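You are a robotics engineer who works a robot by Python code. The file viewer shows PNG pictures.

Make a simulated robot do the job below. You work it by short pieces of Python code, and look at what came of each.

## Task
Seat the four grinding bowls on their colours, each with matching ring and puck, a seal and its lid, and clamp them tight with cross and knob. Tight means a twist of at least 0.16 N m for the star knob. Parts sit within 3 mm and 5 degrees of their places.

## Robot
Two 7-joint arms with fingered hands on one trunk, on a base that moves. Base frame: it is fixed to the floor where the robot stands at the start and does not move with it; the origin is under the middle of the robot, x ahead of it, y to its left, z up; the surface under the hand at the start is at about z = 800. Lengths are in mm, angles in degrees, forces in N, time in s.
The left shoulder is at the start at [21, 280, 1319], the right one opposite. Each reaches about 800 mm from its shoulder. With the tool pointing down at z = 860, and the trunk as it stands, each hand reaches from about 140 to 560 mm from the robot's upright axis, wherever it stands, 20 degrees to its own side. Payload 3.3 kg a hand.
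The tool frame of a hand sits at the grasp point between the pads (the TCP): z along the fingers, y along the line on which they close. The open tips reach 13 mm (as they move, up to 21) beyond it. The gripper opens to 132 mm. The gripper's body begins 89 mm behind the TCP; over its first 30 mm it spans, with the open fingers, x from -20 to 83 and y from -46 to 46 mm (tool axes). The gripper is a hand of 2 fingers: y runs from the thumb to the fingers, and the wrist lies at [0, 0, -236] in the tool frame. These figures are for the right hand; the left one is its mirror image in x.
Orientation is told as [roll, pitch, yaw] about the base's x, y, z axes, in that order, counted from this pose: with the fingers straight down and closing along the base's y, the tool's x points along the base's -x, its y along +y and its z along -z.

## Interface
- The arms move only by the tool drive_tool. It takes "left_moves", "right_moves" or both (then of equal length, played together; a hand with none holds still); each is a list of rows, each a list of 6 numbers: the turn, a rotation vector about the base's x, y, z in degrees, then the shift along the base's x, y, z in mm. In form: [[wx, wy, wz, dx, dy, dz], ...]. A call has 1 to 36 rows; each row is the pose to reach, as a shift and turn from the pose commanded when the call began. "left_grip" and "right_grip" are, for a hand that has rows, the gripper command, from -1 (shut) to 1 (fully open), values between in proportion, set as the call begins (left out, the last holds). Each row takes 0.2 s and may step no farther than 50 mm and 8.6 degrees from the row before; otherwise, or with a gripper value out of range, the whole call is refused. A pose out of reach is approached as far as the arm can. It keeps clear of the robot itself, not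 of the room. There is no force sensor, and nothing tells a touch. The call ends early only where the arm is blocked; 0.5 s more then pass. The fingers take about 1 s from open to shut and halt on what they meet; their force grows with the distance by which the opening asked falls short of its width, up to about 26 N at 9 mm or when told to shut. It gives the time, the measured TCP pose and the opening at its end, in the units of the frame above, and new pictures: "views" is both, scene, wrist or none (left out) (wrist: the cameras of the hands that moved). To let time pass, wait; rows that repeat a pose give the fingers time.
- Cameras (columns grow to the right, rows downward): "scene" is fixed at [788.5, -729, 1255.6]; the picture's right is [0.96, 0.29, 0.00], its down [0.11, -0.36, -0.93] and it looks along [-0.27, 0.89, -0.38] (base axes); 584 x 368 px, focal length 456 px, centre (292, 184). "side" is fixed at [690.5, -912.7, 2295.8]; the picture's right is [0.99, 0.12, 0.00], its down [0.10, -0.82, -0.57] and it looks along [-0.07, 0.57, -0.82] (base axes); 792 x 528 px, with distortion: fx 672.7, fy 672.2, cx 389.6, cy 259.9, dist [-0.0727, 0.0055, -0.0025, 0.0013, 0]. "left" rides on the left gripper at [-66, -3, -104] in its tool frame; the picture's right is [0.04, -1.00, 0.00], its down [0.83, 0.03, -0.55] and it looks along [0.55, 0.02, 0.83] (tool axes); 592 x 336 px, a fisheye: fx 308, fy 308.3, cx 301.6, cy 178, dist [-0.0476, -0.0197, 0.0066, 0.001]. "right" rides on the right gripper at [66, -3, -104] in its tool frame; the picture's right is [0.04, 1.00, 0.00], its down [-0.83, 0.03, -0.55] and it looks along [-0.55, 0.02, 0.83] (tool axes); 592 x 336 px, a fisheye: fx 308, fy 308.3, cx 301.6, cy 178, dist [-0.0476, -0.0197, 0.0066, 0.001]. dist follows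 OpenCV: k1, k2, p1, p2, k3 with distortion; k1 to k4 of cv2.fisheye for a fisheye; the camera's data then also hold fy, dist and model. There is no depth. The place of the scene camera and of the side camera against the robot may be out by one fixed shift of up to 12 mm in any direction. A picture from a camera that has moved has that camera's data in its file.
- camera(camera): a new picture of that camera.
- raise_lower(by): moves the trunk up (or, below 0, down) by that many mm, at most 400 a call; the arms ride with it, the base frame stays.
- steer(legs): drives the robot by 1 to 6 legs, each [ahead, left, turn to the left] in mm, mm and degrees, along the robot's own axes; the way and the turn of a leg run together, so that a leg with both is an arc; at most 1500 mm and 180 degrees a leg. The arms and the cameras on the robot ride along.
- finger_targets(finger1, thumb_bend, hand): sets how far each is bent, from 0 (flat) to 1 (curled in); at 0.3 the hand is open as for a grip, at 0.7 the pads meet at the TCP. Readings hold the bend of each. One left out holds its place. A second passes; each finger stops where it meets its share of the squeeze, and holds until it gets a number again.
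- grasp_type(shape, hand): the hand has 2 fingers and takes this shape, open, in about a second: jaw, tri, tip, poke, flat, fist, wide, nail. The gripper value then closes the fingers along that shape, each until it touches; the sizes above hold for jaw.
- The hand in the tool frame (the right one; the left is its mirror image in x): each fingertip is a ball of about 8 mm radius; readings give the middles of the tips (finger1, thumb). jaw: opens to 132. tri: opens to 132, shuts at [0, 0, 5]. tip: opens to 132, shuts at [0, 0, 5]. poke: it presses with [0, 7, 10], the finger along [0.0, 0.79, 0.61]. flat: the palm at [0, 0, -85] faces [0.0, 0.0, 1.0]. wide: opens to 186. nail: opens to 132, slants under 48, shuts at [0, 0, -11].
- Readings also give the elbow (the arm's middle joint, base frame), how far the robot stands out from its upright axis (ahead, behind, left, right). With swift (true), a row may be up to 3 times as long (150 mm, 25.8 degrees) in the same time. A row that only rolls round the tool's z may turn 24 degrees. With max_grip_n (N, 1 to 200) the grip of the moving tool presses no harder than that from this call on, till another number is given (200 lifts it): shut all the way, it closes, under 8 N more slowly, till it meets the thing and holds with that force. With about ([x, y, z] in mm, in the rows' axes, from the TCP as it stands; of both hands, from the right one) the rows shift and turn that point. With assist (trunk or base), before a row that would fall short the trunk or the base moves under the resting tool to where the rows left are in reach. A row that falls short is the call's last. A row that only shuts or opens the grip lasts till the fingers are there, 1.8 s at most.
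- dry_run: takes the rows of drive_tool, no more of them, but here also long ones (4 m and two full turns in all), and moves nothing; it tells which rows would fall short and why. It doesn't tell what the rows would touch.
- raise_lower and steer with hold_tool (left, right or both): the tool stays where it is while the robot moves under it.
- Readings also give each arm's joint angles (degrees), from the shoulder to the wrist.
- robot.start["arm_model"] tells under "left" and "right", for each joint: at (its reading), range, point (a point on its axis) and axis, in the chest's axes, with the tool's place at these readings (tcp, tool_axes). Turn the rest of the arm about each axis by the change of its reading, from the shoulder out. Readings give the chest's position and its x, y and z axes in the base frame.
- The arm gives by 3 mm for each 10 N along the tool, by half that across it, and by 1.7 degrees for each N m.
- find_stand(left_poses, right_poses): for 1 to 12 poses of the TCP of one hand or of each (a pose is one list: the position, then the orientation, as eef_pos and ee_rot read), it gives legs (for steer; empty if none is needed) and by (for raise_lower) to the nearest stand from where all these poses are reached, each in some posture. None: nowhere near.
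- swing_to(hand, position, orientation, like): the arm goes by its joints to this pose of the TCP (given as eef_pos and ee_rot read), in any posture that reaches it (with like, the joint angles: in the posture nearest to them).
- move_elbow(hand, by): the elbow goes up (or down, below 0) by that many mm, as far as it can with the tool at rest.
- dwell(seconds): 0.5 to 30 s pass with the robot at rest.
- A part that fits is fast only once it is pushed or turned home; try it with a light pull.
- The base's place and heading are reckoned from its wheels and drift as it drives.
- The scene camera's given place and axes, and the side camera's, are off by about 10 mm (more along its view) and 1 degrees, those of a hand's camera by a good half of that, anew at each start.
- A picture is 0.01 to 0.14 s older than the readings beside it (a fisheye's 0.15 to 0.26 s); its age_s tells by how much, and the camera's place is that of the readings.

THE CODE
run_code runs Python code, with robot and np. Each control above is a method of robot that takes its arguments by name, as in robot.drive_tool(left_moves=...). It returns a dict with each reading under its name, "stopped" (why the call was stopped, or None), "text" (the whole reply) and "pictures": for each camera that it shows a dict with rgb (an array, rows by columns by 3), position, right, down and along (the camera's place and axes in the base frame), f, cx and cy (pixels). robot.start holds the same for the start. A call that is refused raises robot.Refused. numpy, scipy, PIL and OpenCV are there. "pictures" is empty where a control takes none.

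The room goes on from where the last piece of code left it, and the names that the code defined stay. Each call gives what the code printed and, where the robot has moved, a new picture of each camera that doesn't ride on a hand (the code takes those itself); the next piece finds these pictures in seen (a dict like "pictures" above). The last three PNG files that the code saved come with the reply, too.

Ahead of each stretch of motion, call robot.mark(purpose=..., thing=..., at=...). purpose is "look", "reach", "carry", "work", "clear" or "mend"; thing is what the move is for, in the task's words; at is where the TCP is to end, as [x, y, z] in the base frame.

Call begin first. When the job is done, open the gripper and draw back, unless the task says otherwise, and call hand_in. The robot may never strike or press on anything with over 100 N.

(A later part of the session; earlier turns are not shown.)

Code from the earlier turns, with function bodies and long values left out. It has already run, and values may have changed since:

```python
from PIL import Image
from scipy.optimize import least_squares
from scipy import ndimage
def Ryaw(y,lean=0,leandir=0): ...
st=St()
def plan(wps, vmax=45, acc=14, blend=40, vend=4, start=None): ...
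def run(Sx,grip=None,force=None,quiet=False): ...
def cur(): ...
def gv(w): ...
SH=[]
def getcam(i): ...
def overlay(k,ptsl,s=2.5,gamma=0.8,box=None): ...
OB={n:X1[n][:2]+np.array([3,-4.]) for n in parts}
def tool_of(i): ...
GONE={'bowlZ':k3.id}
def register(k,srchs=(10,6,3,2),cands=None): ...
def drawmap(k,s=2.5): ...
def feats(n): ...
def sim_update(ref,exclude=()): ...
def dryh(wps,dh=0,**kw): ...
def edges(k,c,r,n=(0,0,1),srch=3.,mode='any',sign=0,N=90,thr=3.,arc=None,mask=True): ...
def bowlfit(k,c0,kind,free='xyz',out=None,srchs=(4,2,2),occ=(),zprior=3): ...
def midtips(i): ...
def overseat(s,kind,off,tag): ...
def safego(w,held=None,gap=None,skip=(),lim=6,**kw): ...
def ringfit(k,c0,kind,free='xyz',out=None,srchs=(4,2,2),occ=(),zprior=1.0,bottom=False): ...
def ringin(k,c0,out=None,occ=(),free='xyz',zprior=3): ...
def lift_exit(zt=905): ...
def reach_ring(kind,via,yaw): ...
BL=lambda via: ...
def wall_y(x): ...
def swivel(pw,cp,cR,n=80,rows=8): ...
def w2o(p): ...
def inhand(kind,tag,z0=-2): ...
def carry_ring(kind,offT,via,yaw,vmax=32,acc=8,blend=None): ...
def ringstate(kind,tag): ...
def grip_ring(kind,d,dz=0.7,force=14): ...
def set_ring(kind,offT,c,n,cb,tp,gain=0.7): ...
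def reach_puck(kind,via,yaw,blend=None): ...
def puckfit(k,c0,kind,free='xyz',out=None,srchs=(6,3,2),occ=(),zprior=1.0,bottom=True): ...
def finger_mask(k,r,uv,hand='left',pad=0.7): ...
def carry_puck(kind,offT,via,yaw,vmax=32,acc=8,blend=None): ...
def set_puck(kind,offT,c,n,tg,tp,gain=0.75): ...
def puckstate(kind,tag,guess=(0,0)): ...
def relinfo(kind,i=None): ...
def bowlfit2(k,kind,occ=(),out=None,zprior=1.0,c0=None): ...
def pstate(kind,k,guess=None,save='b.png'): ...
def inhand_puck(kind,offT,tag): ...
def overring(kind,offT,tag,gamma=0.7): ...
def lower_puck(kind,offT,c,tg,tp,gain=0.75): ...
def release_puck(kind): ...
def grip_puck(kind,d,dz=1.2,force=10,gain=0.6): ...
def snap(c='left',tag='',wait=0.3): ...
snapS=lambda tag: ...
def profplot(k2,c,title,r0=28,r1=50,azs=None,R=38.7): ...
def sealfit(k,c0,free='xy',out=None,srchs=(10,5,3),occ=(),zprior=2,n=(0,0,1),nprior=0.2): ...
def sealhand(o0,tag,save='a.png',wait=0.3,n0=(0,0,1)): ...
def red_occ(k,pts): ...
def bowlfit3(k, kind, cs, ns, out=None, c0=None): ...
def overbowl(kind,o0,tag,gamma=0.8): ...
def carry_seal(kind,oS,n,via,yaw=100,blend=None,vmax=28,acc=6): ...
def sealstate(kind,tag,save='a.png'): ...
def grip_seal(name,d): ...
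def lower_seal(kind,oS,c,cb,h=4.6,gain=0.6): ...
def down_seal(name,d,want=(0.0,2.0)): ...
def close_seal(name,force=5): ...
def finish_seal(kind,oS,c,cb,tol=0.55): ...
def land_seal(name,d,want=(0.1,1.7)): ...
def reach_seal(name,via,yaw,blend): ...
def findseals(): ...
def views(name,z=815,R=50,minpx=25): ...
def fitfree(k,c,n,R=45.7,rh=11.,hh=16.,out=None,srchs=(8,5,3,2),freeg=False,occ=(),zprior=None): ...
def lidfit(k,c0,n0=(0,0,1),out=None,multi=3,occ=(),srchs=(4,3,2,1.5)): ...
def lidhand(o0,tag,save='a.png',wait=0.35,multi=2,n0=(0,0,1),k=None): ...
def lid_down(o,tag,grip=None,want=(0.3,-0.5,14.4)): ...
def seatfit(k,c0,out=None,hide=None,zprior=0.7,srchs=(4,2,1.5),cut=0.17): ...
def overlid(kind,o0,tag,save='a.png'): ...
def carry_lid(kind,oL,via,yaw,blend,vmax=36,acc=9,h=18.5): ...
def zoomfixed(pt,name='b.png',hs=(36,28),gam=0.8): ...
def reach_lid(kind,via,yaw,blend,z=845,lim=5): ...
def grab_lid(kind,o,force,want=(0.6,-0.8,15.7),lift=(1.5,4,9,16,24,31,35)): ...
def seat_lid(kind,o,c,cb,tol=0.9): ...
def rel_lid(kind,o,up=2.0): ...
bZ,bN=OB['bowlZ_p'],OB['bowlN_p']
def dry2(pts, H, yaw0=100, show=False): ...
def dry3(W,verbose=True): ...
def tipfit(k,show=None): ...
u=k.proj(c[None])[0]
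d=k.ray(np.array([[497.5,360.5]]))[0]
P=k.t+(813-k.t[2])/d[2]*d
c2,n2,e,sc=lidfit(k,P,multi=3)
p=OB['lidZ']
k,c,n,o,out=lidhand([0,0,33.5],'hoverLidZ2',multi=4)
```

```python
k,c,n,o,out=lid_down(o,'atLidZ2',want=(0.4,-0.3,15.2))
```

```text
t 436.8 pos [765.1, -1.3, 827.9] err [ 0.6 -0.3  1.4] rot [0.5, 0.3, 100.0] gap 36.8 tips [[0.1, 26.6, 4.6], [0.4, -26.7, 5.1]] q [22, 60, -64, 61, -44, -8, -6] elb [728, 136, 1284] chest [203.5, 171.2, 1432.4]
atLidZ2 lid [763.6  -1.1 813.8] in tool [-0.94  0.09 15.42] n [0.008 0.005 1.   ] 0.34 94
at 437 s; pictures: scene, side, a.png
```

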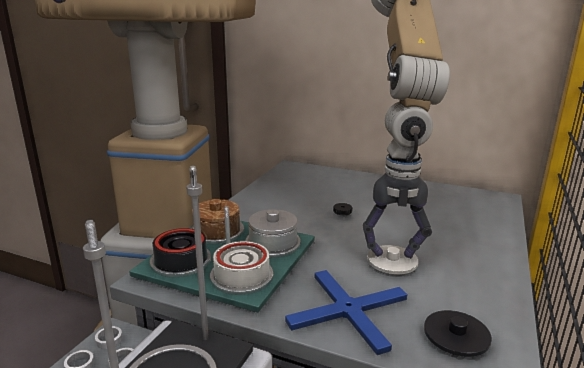

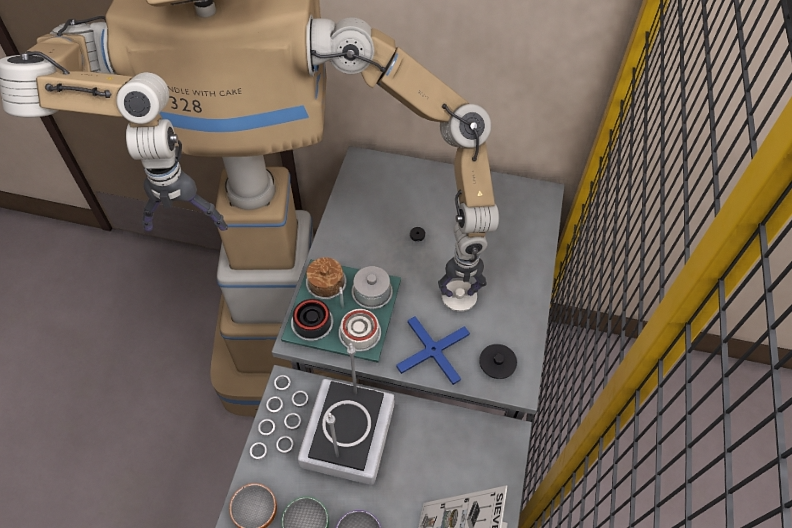

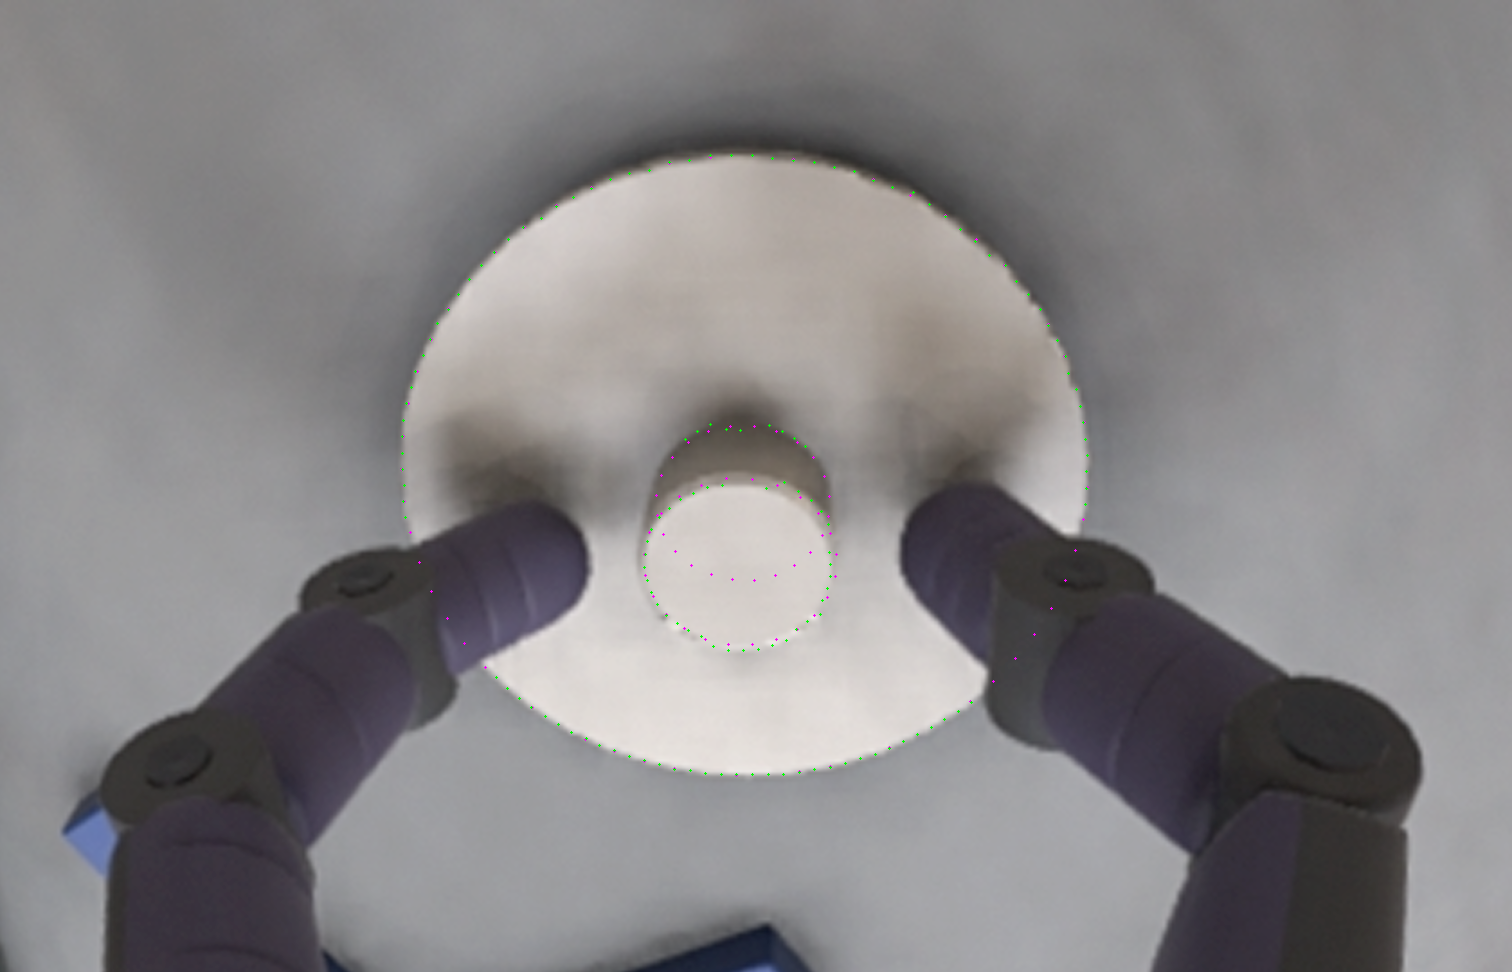

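```python
def centre_lid(o,tag,want=(0.5,-0.3,15.2),tol=0.55,gain=0.8):
    for it in range(3):
        if abs(o[0]-want[0])<tol and abs(o[1]-want[1])<2.5 and 14.0<o[2]<16.4: return o,True
        d=Ryaw(st.yaw)@(o-np.array(want)); run([cur()+[gain*d[0],gain*d[1],0.7*d[2] if abs(d[2])>0.7 else 0,0,0,0]])
        k,c,n,o,out=lidhand(want,tag,wait=0.5)
    return o,abs(o[0]-want[0])<tol+0.2
o,ok=centre_lid(o,'atLidZ2b')
if ok:
    run([cur()],grip=-1,force=12)
    k,c,n,o,out=lidhand(o,'gripLidZ2',wait=0.4)
```

```text
t 437.2 pos [764.7, -0.7, 829.2] err [ 0.7 -0.8  2.7] rot [0.5, 0.3, 100.0] gap 36.8 tips [[0.1, 26.6, 4.6], [0.4, -26.7, 5.1]] q [22, 60, -64, 62, -44, -8, -6] elb [725, 136, 1283] chest [203.5, 171.3, 1432.4]
atLidZ2b lid [763.3  -0.5 815.7] in tool [-1.08 -0.5  13.74] n [ 0.009 -0.006  1.   ] 0.39 92
t 438.0 pos [764.2, 0.3, 830.1] err [ 0.3 -1.1  2.6] rot [0.5, 0.3, 100.0] gap 36.8 tips [[0.1, 26.6, 4.6], [0.4, -26.7, 5.1]] q [22, 60, -64, 62, -44, -8, -6] elb [728, 137, 1283] chest [203.5, 171.3, 1432.4]
atLidZ2b lid [764.   -0.9 812.9] in tool [ 1.58 -0.33 16.34] n [0.009 0.008 1.   ] 0.36 92
t 438.6 pos [764.2, 0.8, 830.2] err [0.1 0.3 3.5] rot [0.5, 0.3, 100.0] gap 36.8 tips [[0.1, 26.6, 4.6], [0.4, -26.7, 5.1]] q [22, 60, -64, 62, -44, -8, -6] elb [728, 140, 1282] chest [203.5, 171.4, 1432.4]
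atLidZ2b lid [763.   -2.1 813.9] in tool [ 2.35 -0.39 16.58] n [0.005 0.015 1.   ] 0.31 91
at 439 s; pictures: scene, side, a.png
```

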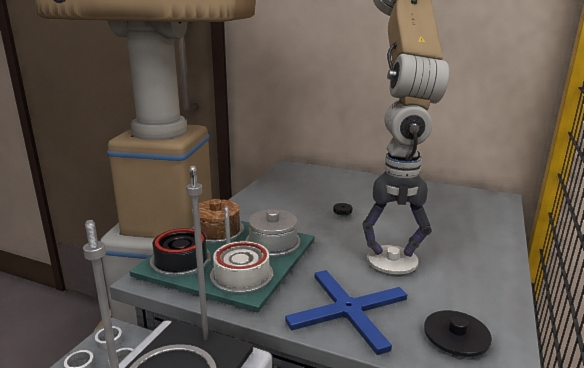

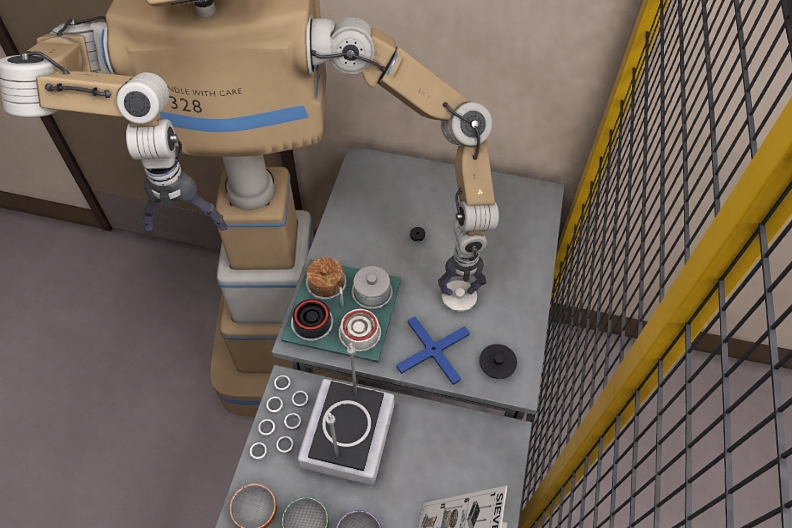

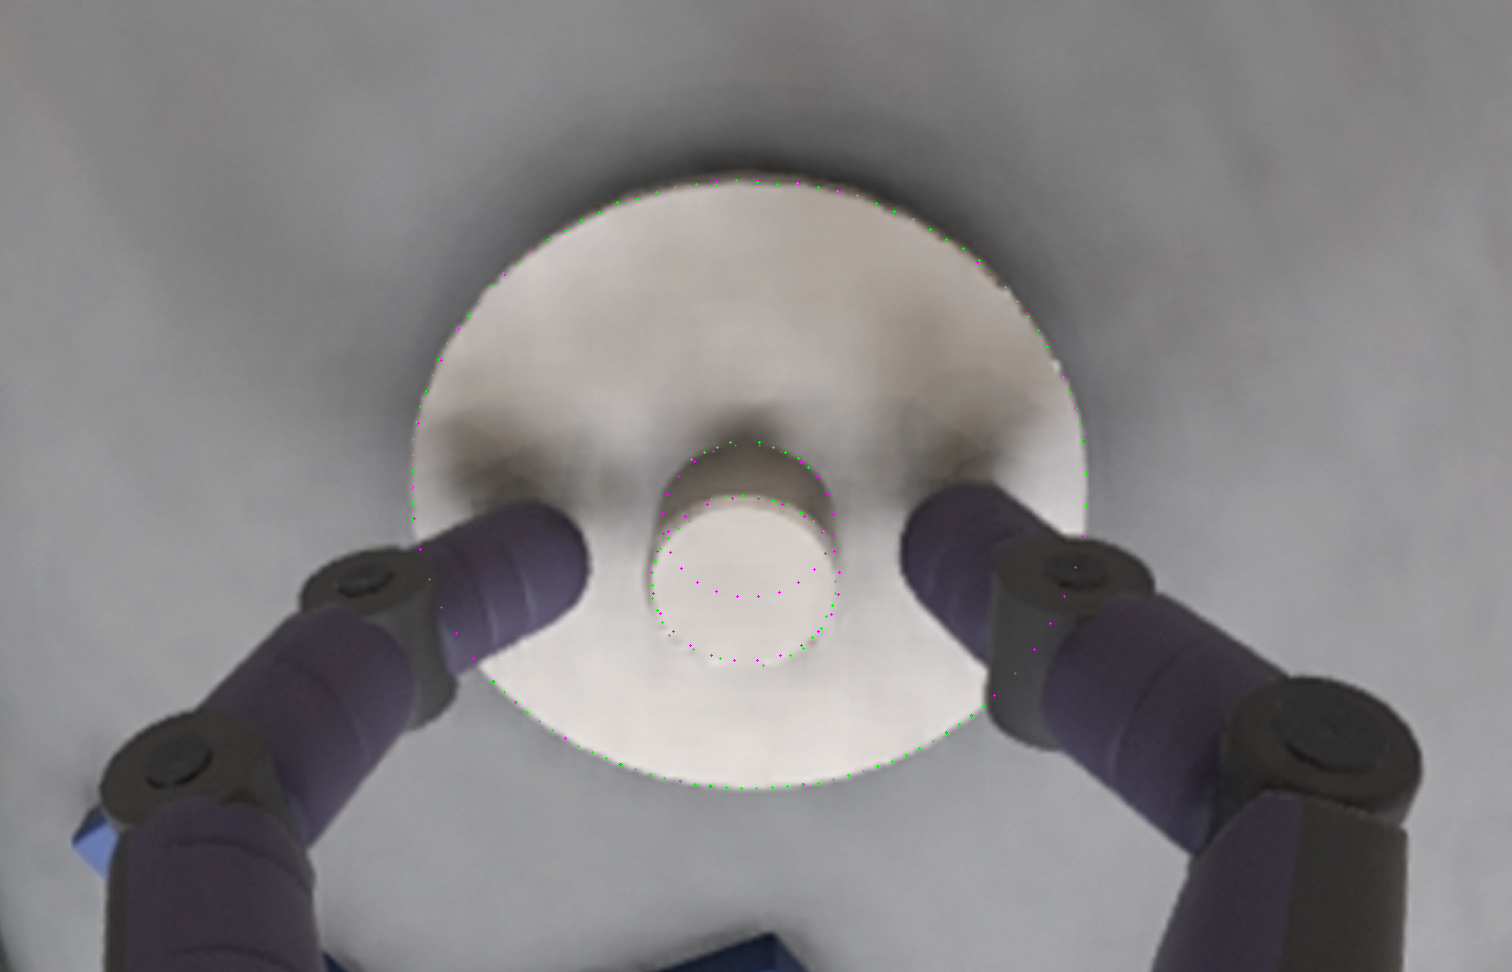

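```python
run([cur()+[0.1,-0.5,-0.7,0,0,0]])
k,c,n,o,out=lidhand([1,-0.3,15.5],'atLidZ2c',wait=0.9); print('x on ray',o[0]-0.55*(o[2]-15.5))
```

```text
t 439.0 pos [763.6, -1.0, 829.1] err [-0.6 -1.   3.1] rot [0.5, 0.3, 100.0] gap 36.8 tips [[0.1, 26.6, 4.6], [0.4, -26.7, 5.1]] q [22, 60, -64, 62, -44, -8, -6] elb [726, 136, 1283] chest [203.5, 171.3, 1432.4]
atLidZ2c lid [764.4  -3.8 813.3] in tool [ 2.32 -0.08 15.99] n [0.009 0.007 1.   ] 0.32 95
x on ray 2.0454784895504163
at 439 s; pictures: scene, side, a.png
```

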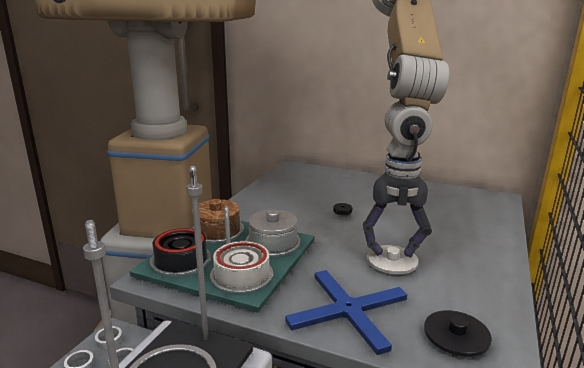

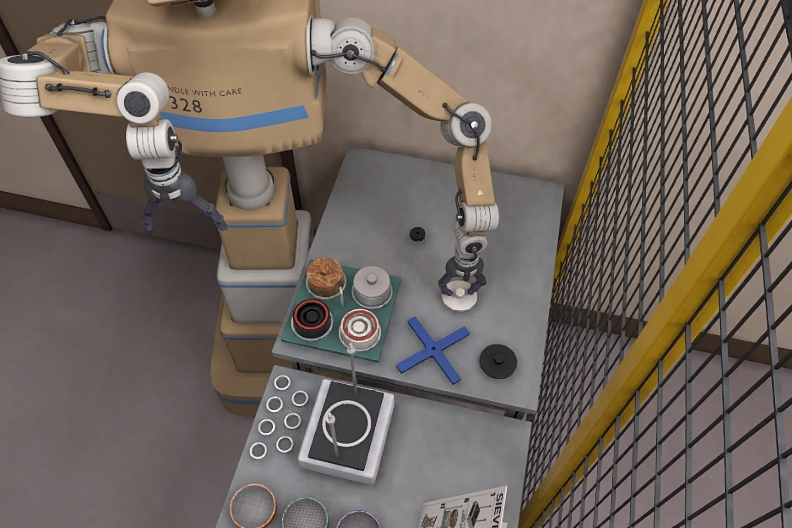

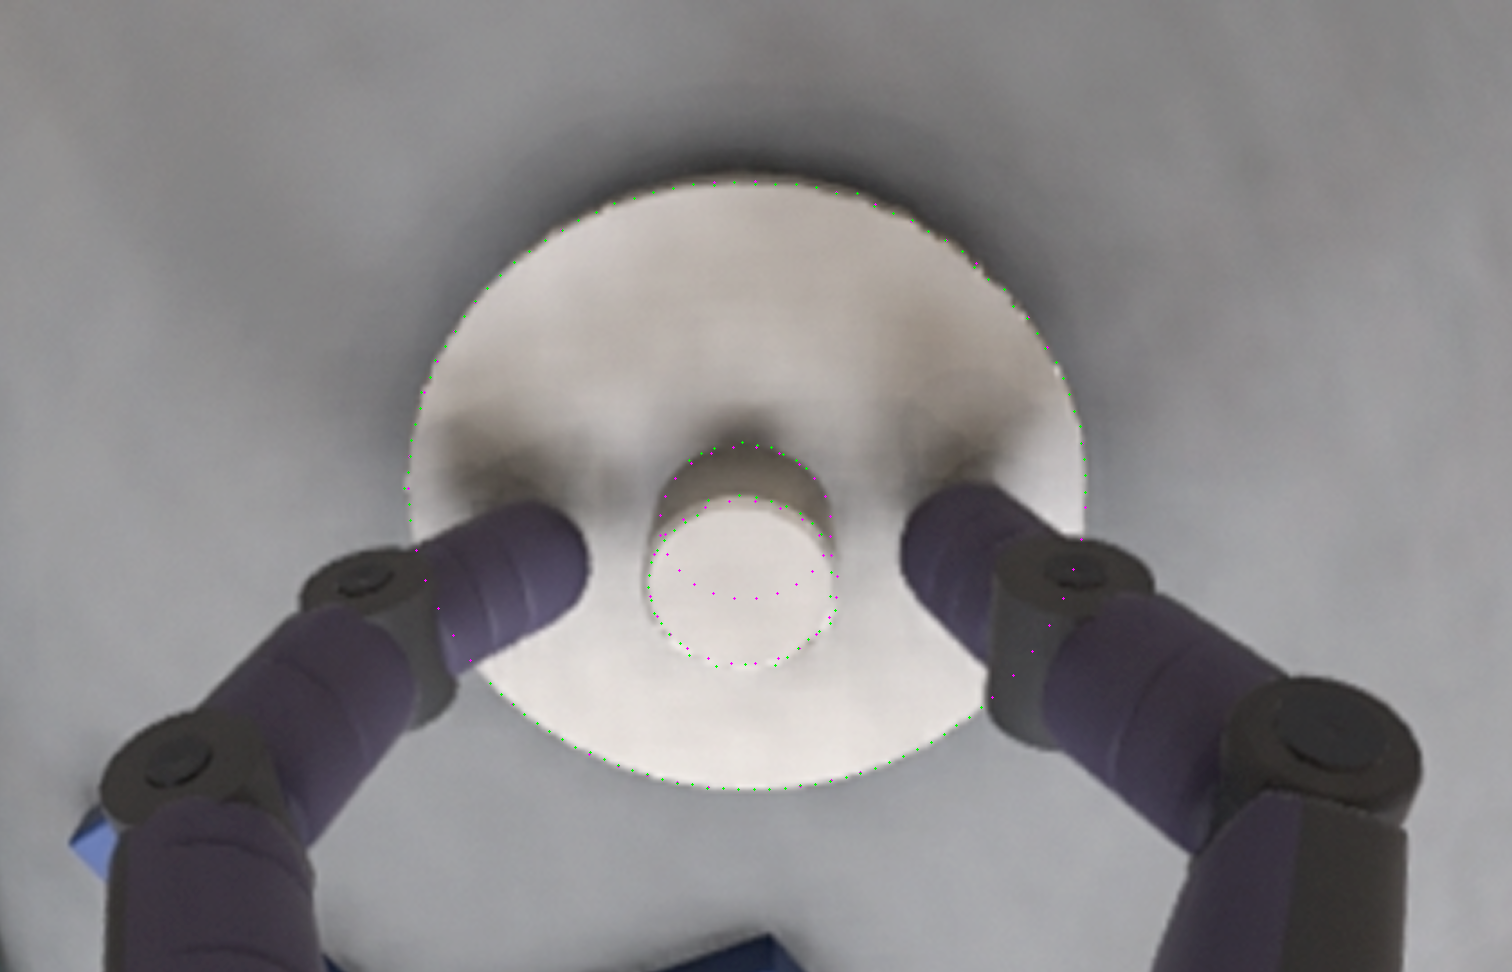

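```python
run([cur()+[0.25,-1.45,0,0,0,0]])
k,c,n,o,out=lidhand([1,-0.3,15.5],'atLidZ2d',wait=0.9); xr=o[0]-0.55*(o[2]-15.5); print('x on ray',xr)
if -0.2<xr<1.3:
    run([cur()],grip=-1,force=12)
    k,c,n,o,out=lidhand(o,'gripLidZ2',wait=0.4); print('x on ray',o[0]-0.55*(o[2]-15.5))
```

```text
t 439.6 pos [765.3, -1.8, 828.2] err [ 0.9 -0.4  2.2] rot [0.5, 0.3, 100.0] gap 36.8 tips [[0.1, 26.6, 4.6], [0.4, -26.7, 5.1]] q [22, 60, -64, 61, -44, -8, -6] elb [722, 137, 1281] chest [203.5, 171.3, 1432.4]
atLidZ2d lid [763.5  -2.7 811.9] in tool [ 0.97  0.05 15.39] n [0.006 0.02  1.   ] 0.36 88
x on ray 1.0298600573174181
t 441.0 pos [765.4, -2.0, 827.7] err [ 1.  -0.6  1.7] rot [0.5, 0.3, 100.0] gap 19.9 tips [[0.6, 17.9, 4.6], [1.0, -17.2, 5.6]] q [22, 60, -64, 61, -44, -8, -6] elb [727, 137, 1279] chest [203.9, 171.1, 1432.4]
gripLidZ2 lid [763.5  -1.5 812.9] in tool [-0.41 -0.04 13.93] n [0.01  0.009 1.   ] 0.4 77
x on ray 0.45161593930304617
at 441 s; pictures: scene, side, a.png
```

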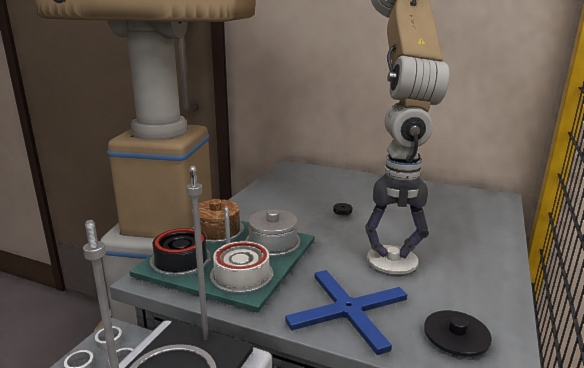

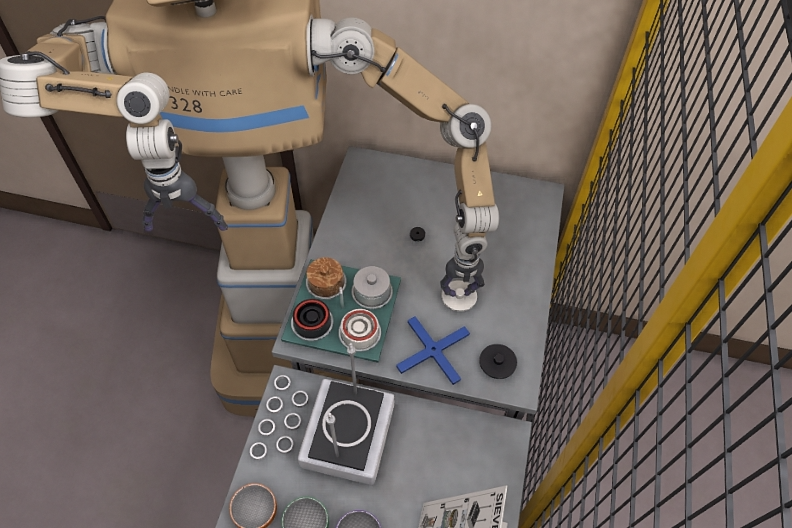

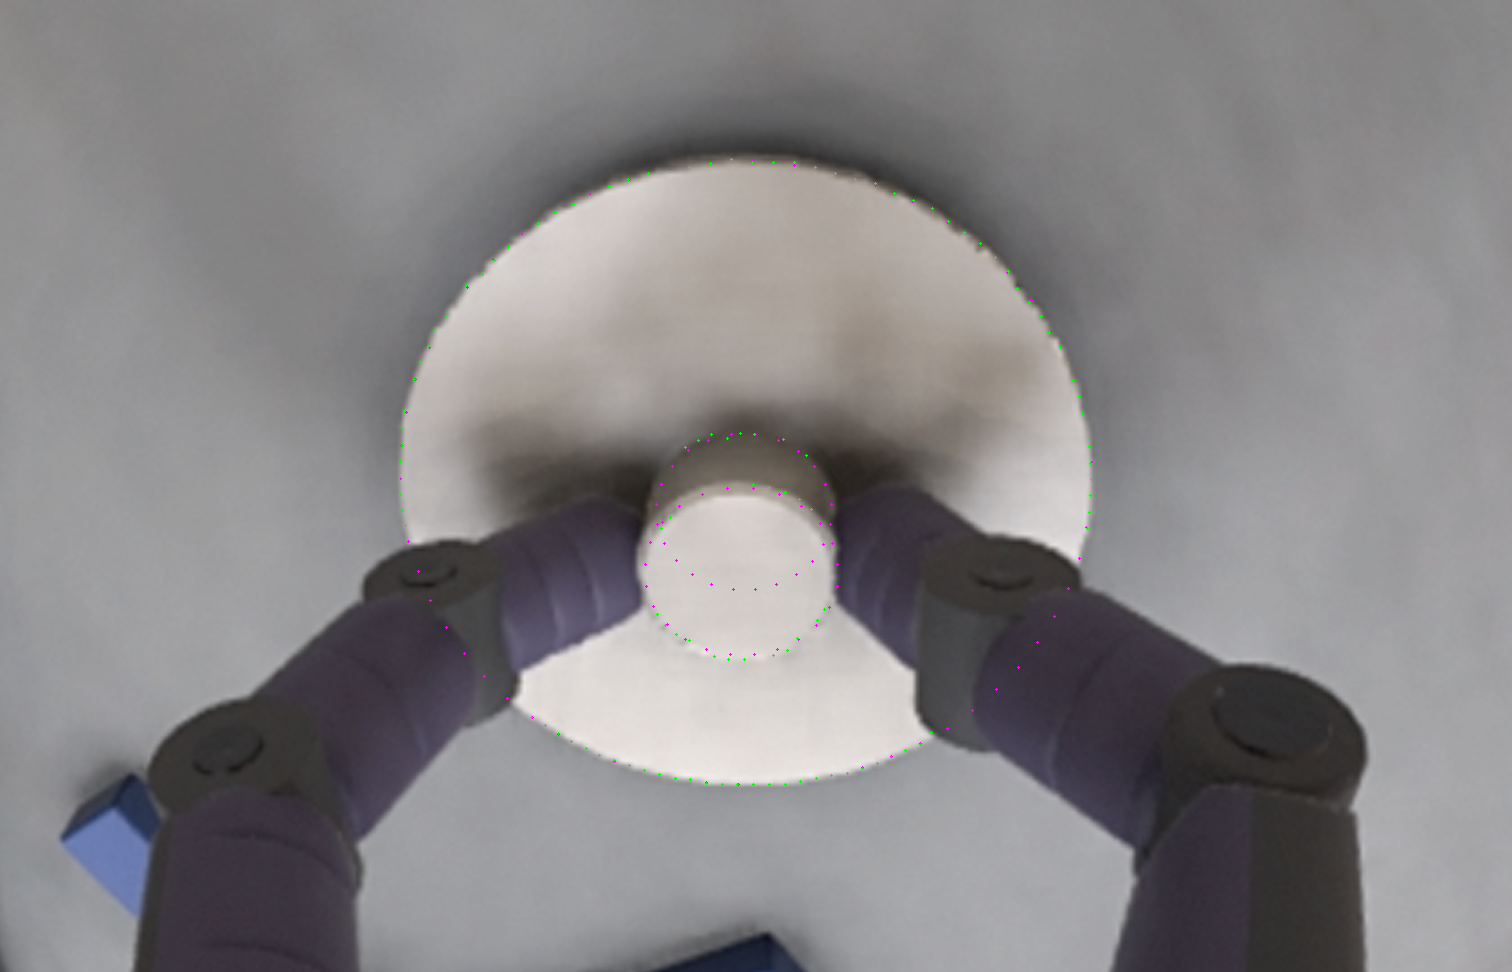

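```python
robot.mark(purpose='carry',thing='zirconia lid',at=[*bZ,882])
p0=cur()
Sx=[p0+[0,0,z_,0,0,0] for z_ in (1.2,3.2,6.5)]
Sx=np.vstack([Sx,plan([(p0[0],p0[1],p0[2]+17,100),(700,-45,856,100)],vmax=16,acc=5,blend=10,start=Sx[-1])])
run(Sx)
k,c,n,o,out=lidhand(o,'liftLidZ2',wait=0.4); print('x on ray',o[0]-0.55*(o[2]-15.5)); oL=o
```

```text
t 444.2 pos [701.0, -44.6, 858.2] err [1.  0.4 2.2] rot [0.5, 0.3, 100.0] gap 17.9 tips [[0.6, 17.9, 4.6], [1.0, -17.2, 5.6]] q [28, 59, -65, 75, -52, -19, 6] elb [724, 119, 1287] chest [205.1, 170.8, 1432.7]
liftLidZ2 lid [697.7 -45.  844. ] in tool [-0.28  0.87 14.28] n [-0.005 -0.01   1.   ] 0.32 81
x on ray 0.3972722861657592
at 444 s; pictures: scene, side, a.png
```

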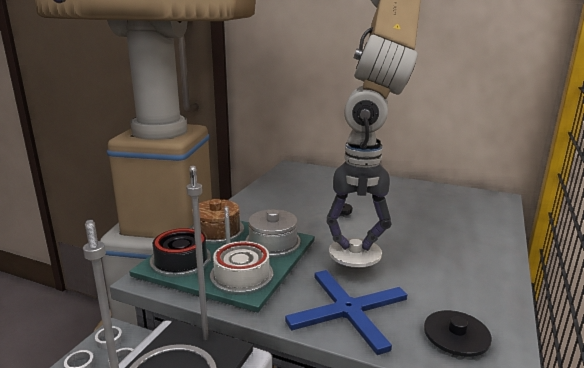

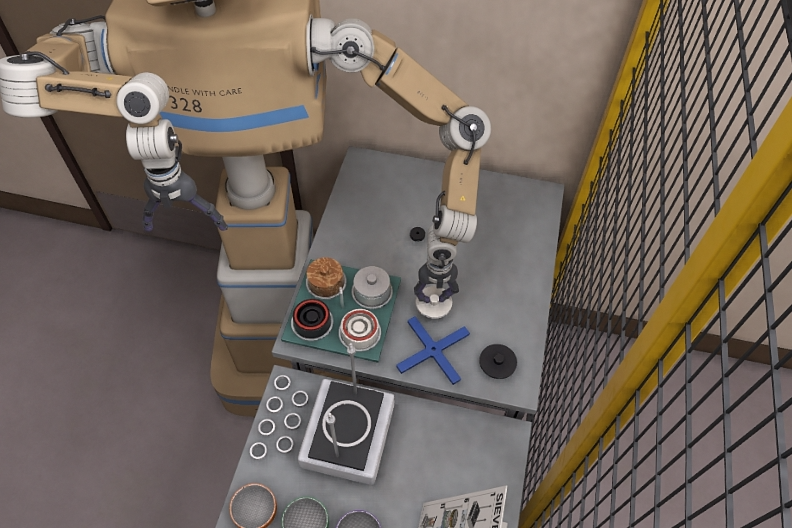

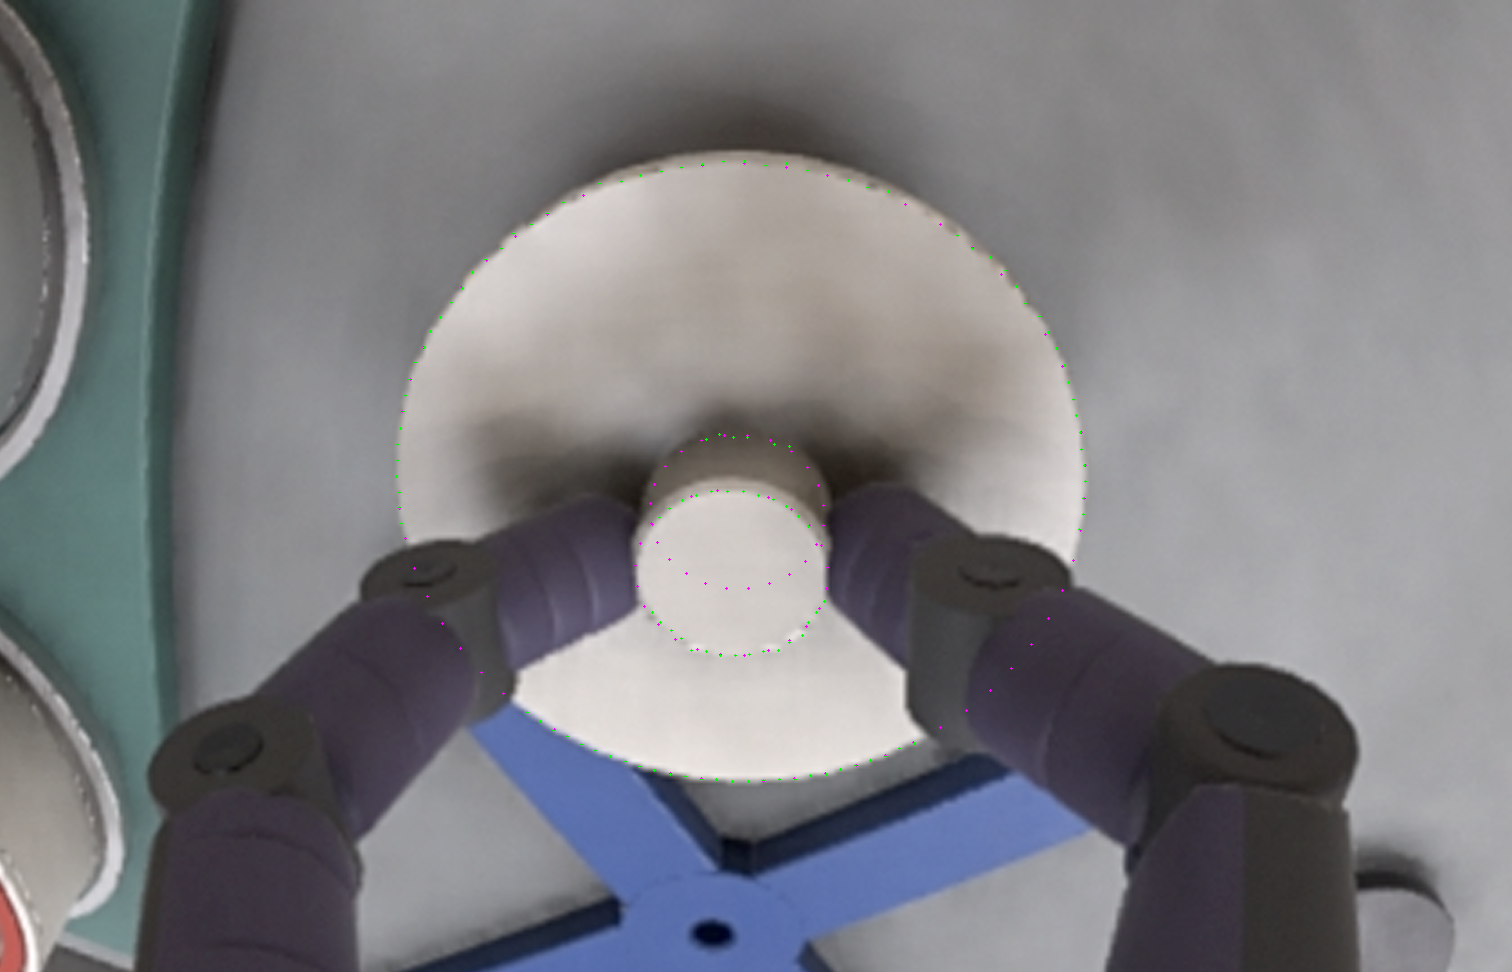

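```python
k,c,n,o,cb=carry_lid('Z',oL,[(655,-92,892,100),(590,-134,900,100)],100,[30,30,12],vmax=22,acc=5,h=17.5); zoomfixed([*bZ,860])
```

```text
t 447.5 pos [524.5, -139.2, 892.8] err [ 2.6 -0.3  2.4] rot [0.5, 0.3, 100.0] gap 17.9 tips [[0.6, 17.9, 4.6], [1.0, -17.2, 5.6]] q [42, 34, -64, 77, -73, -36, 32] elb [641, 24, 1250] chest [202.4, 169.7, 1434.8]
lidOverZ lid [ 523.1 -138.6  878.4] in tool [-0.51  0.88 14.16] n [-0.008 -0.007  1.   ] 0.39 75
bowl [ 521.9 -139.6  858.6] 42 0.13 bowl-lid [ -1.18  -1.01 -19.81]
at 447 s; pictures: scene, side, a.png, b.png
```

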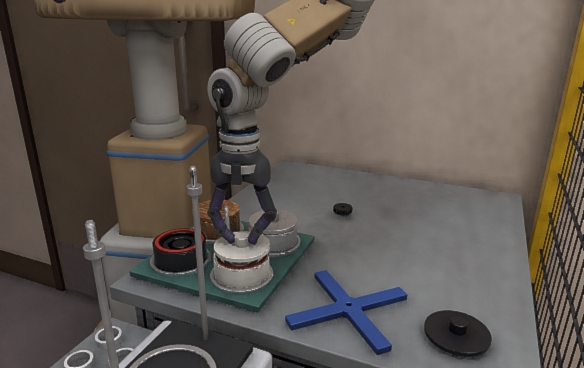

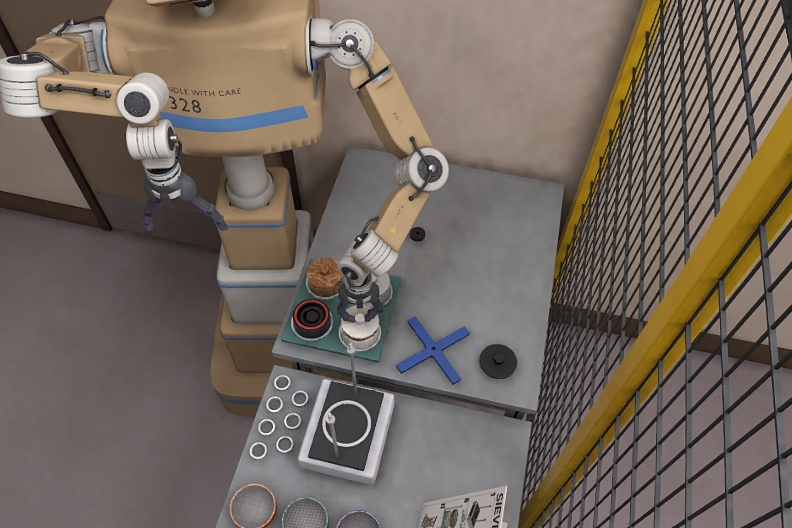

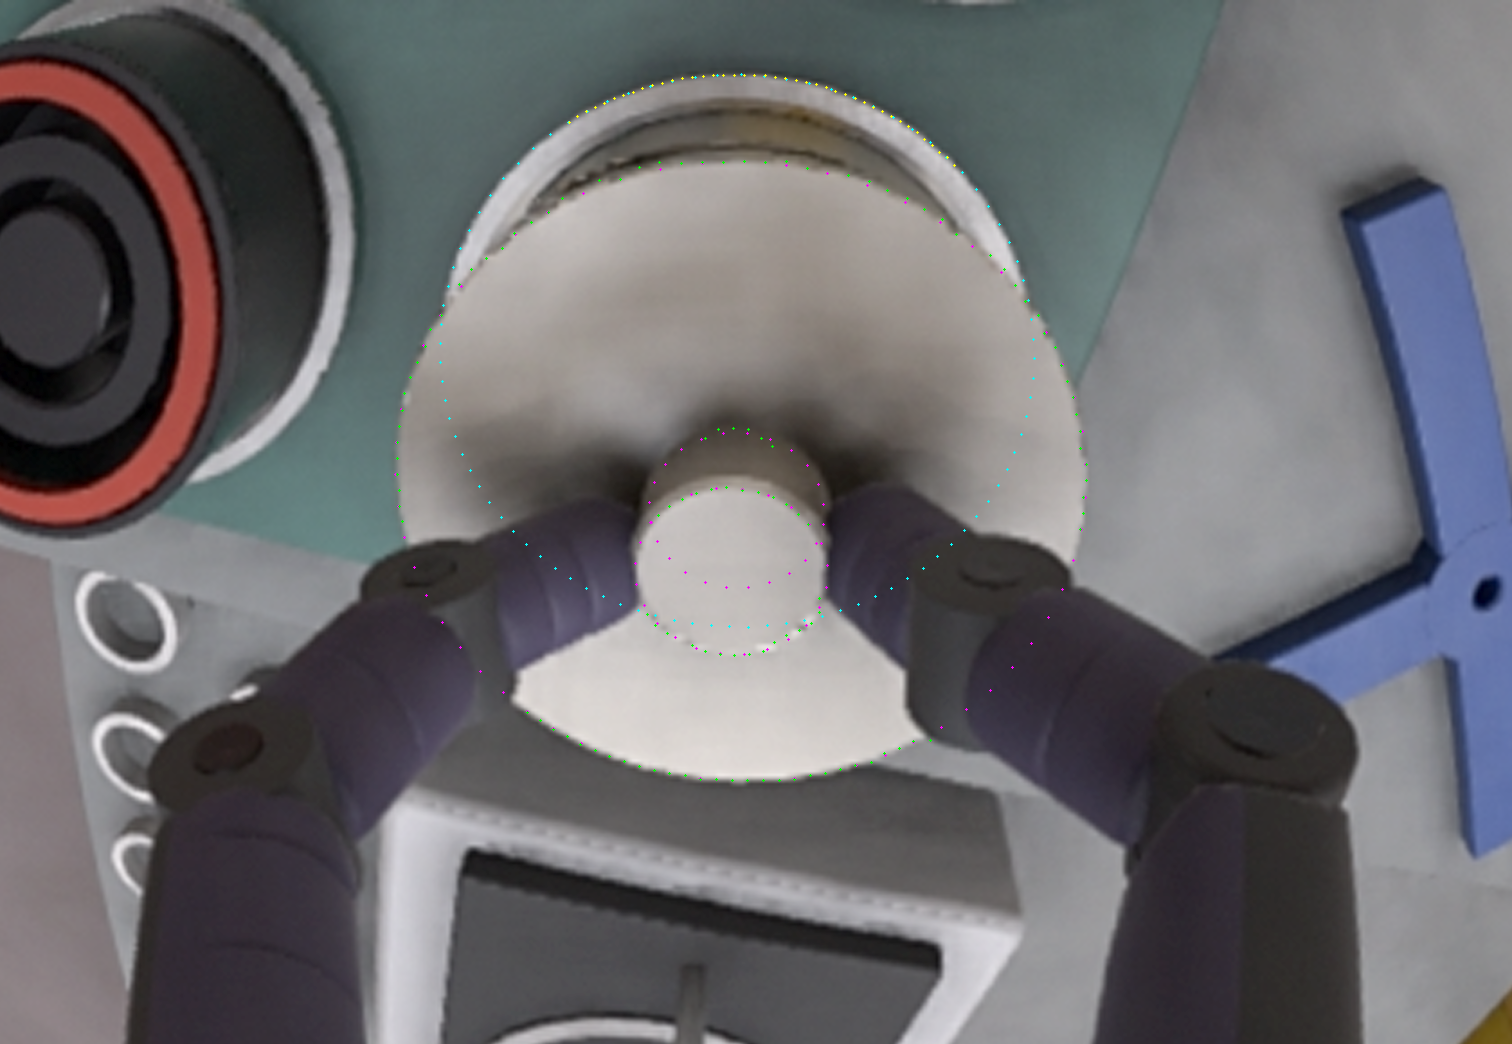

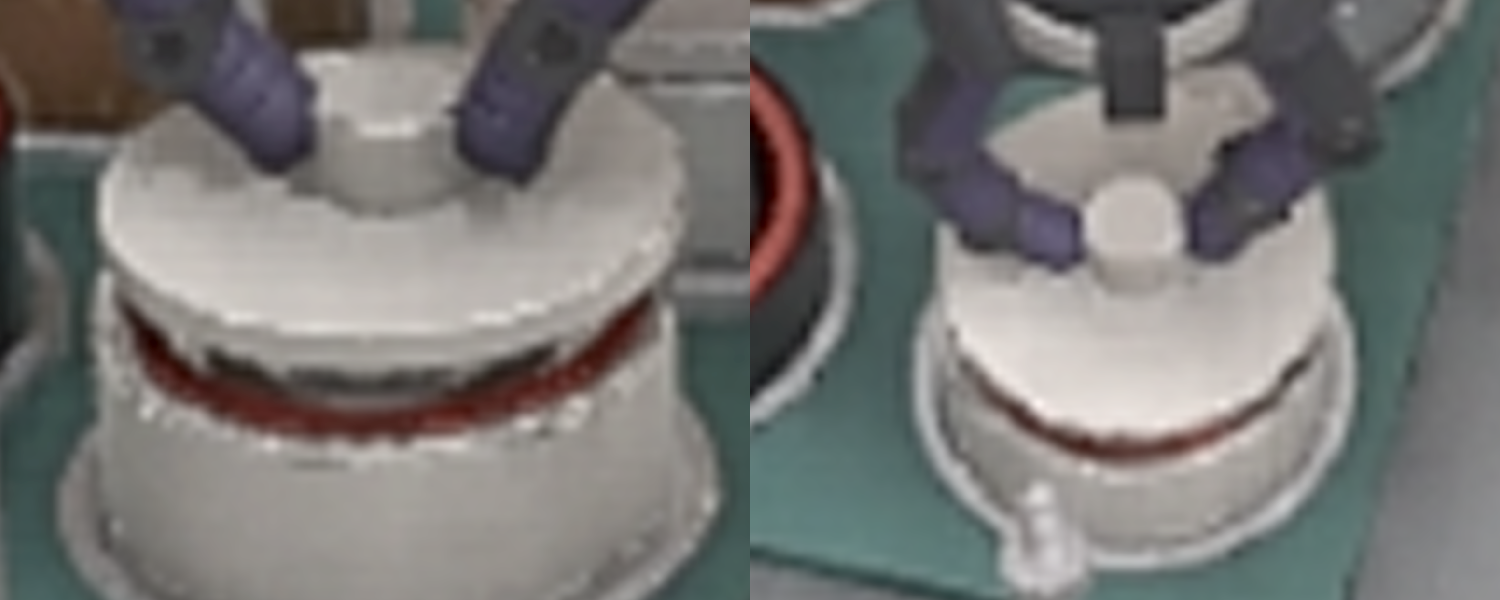

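```python
k,c,n,o,cb=seat_lid('Z',o,c,cb,tol=1.1)
```

```text
t 448.2 pos [522.8, -138.4, 887.0] err [1.7 1.2 2.6] rot [0.5, 0.2, 100.0] gap 18.0 tips [[0.6, 17.9, 4.6], [1.0, -17.2, 5.6]] q [41, 34, -65, 76, -72, -36, 30] elb [642, 24, 1251] chest [202.3, 169.7, 1434.7]
lidInZ lid [ 521.7 -139.6  874.6] in tool [-0.49  0.75 14.02] n [-0.008 -0.001  1.   ] 0.39 72
bowl [ 521.6 -140.2  858.6] 41 0.15 bowl-lid [ -0.13  -0.57 -16.  ]
t 449.3 pos [520.7, -139.6, 879.2] err [-0.3  0.3  5.2] rot [0.4, 0.3, 99.8] gap 19.3 tips [[0.6, 16.8, 5.2], [1.0, -17.2, 5.6]] q [41, 33, -65, 74, -69, -36, 28] elb [636, 23, 1248] chest [201.4, 171.0, 1433.3]
lidPressZ lid [ 521.  -138.1  866.2] in tool [-0.81  0.26 13.26] n [ 0.011 -0.005  1.   ] 0.43 76
bowl [ 522.6 -139.3  858.6] 42 0.15 bowl-lid [ 1.6  -1.19 -7.55]
at 449 s; pictures: scene, side, a.png, b.png
```

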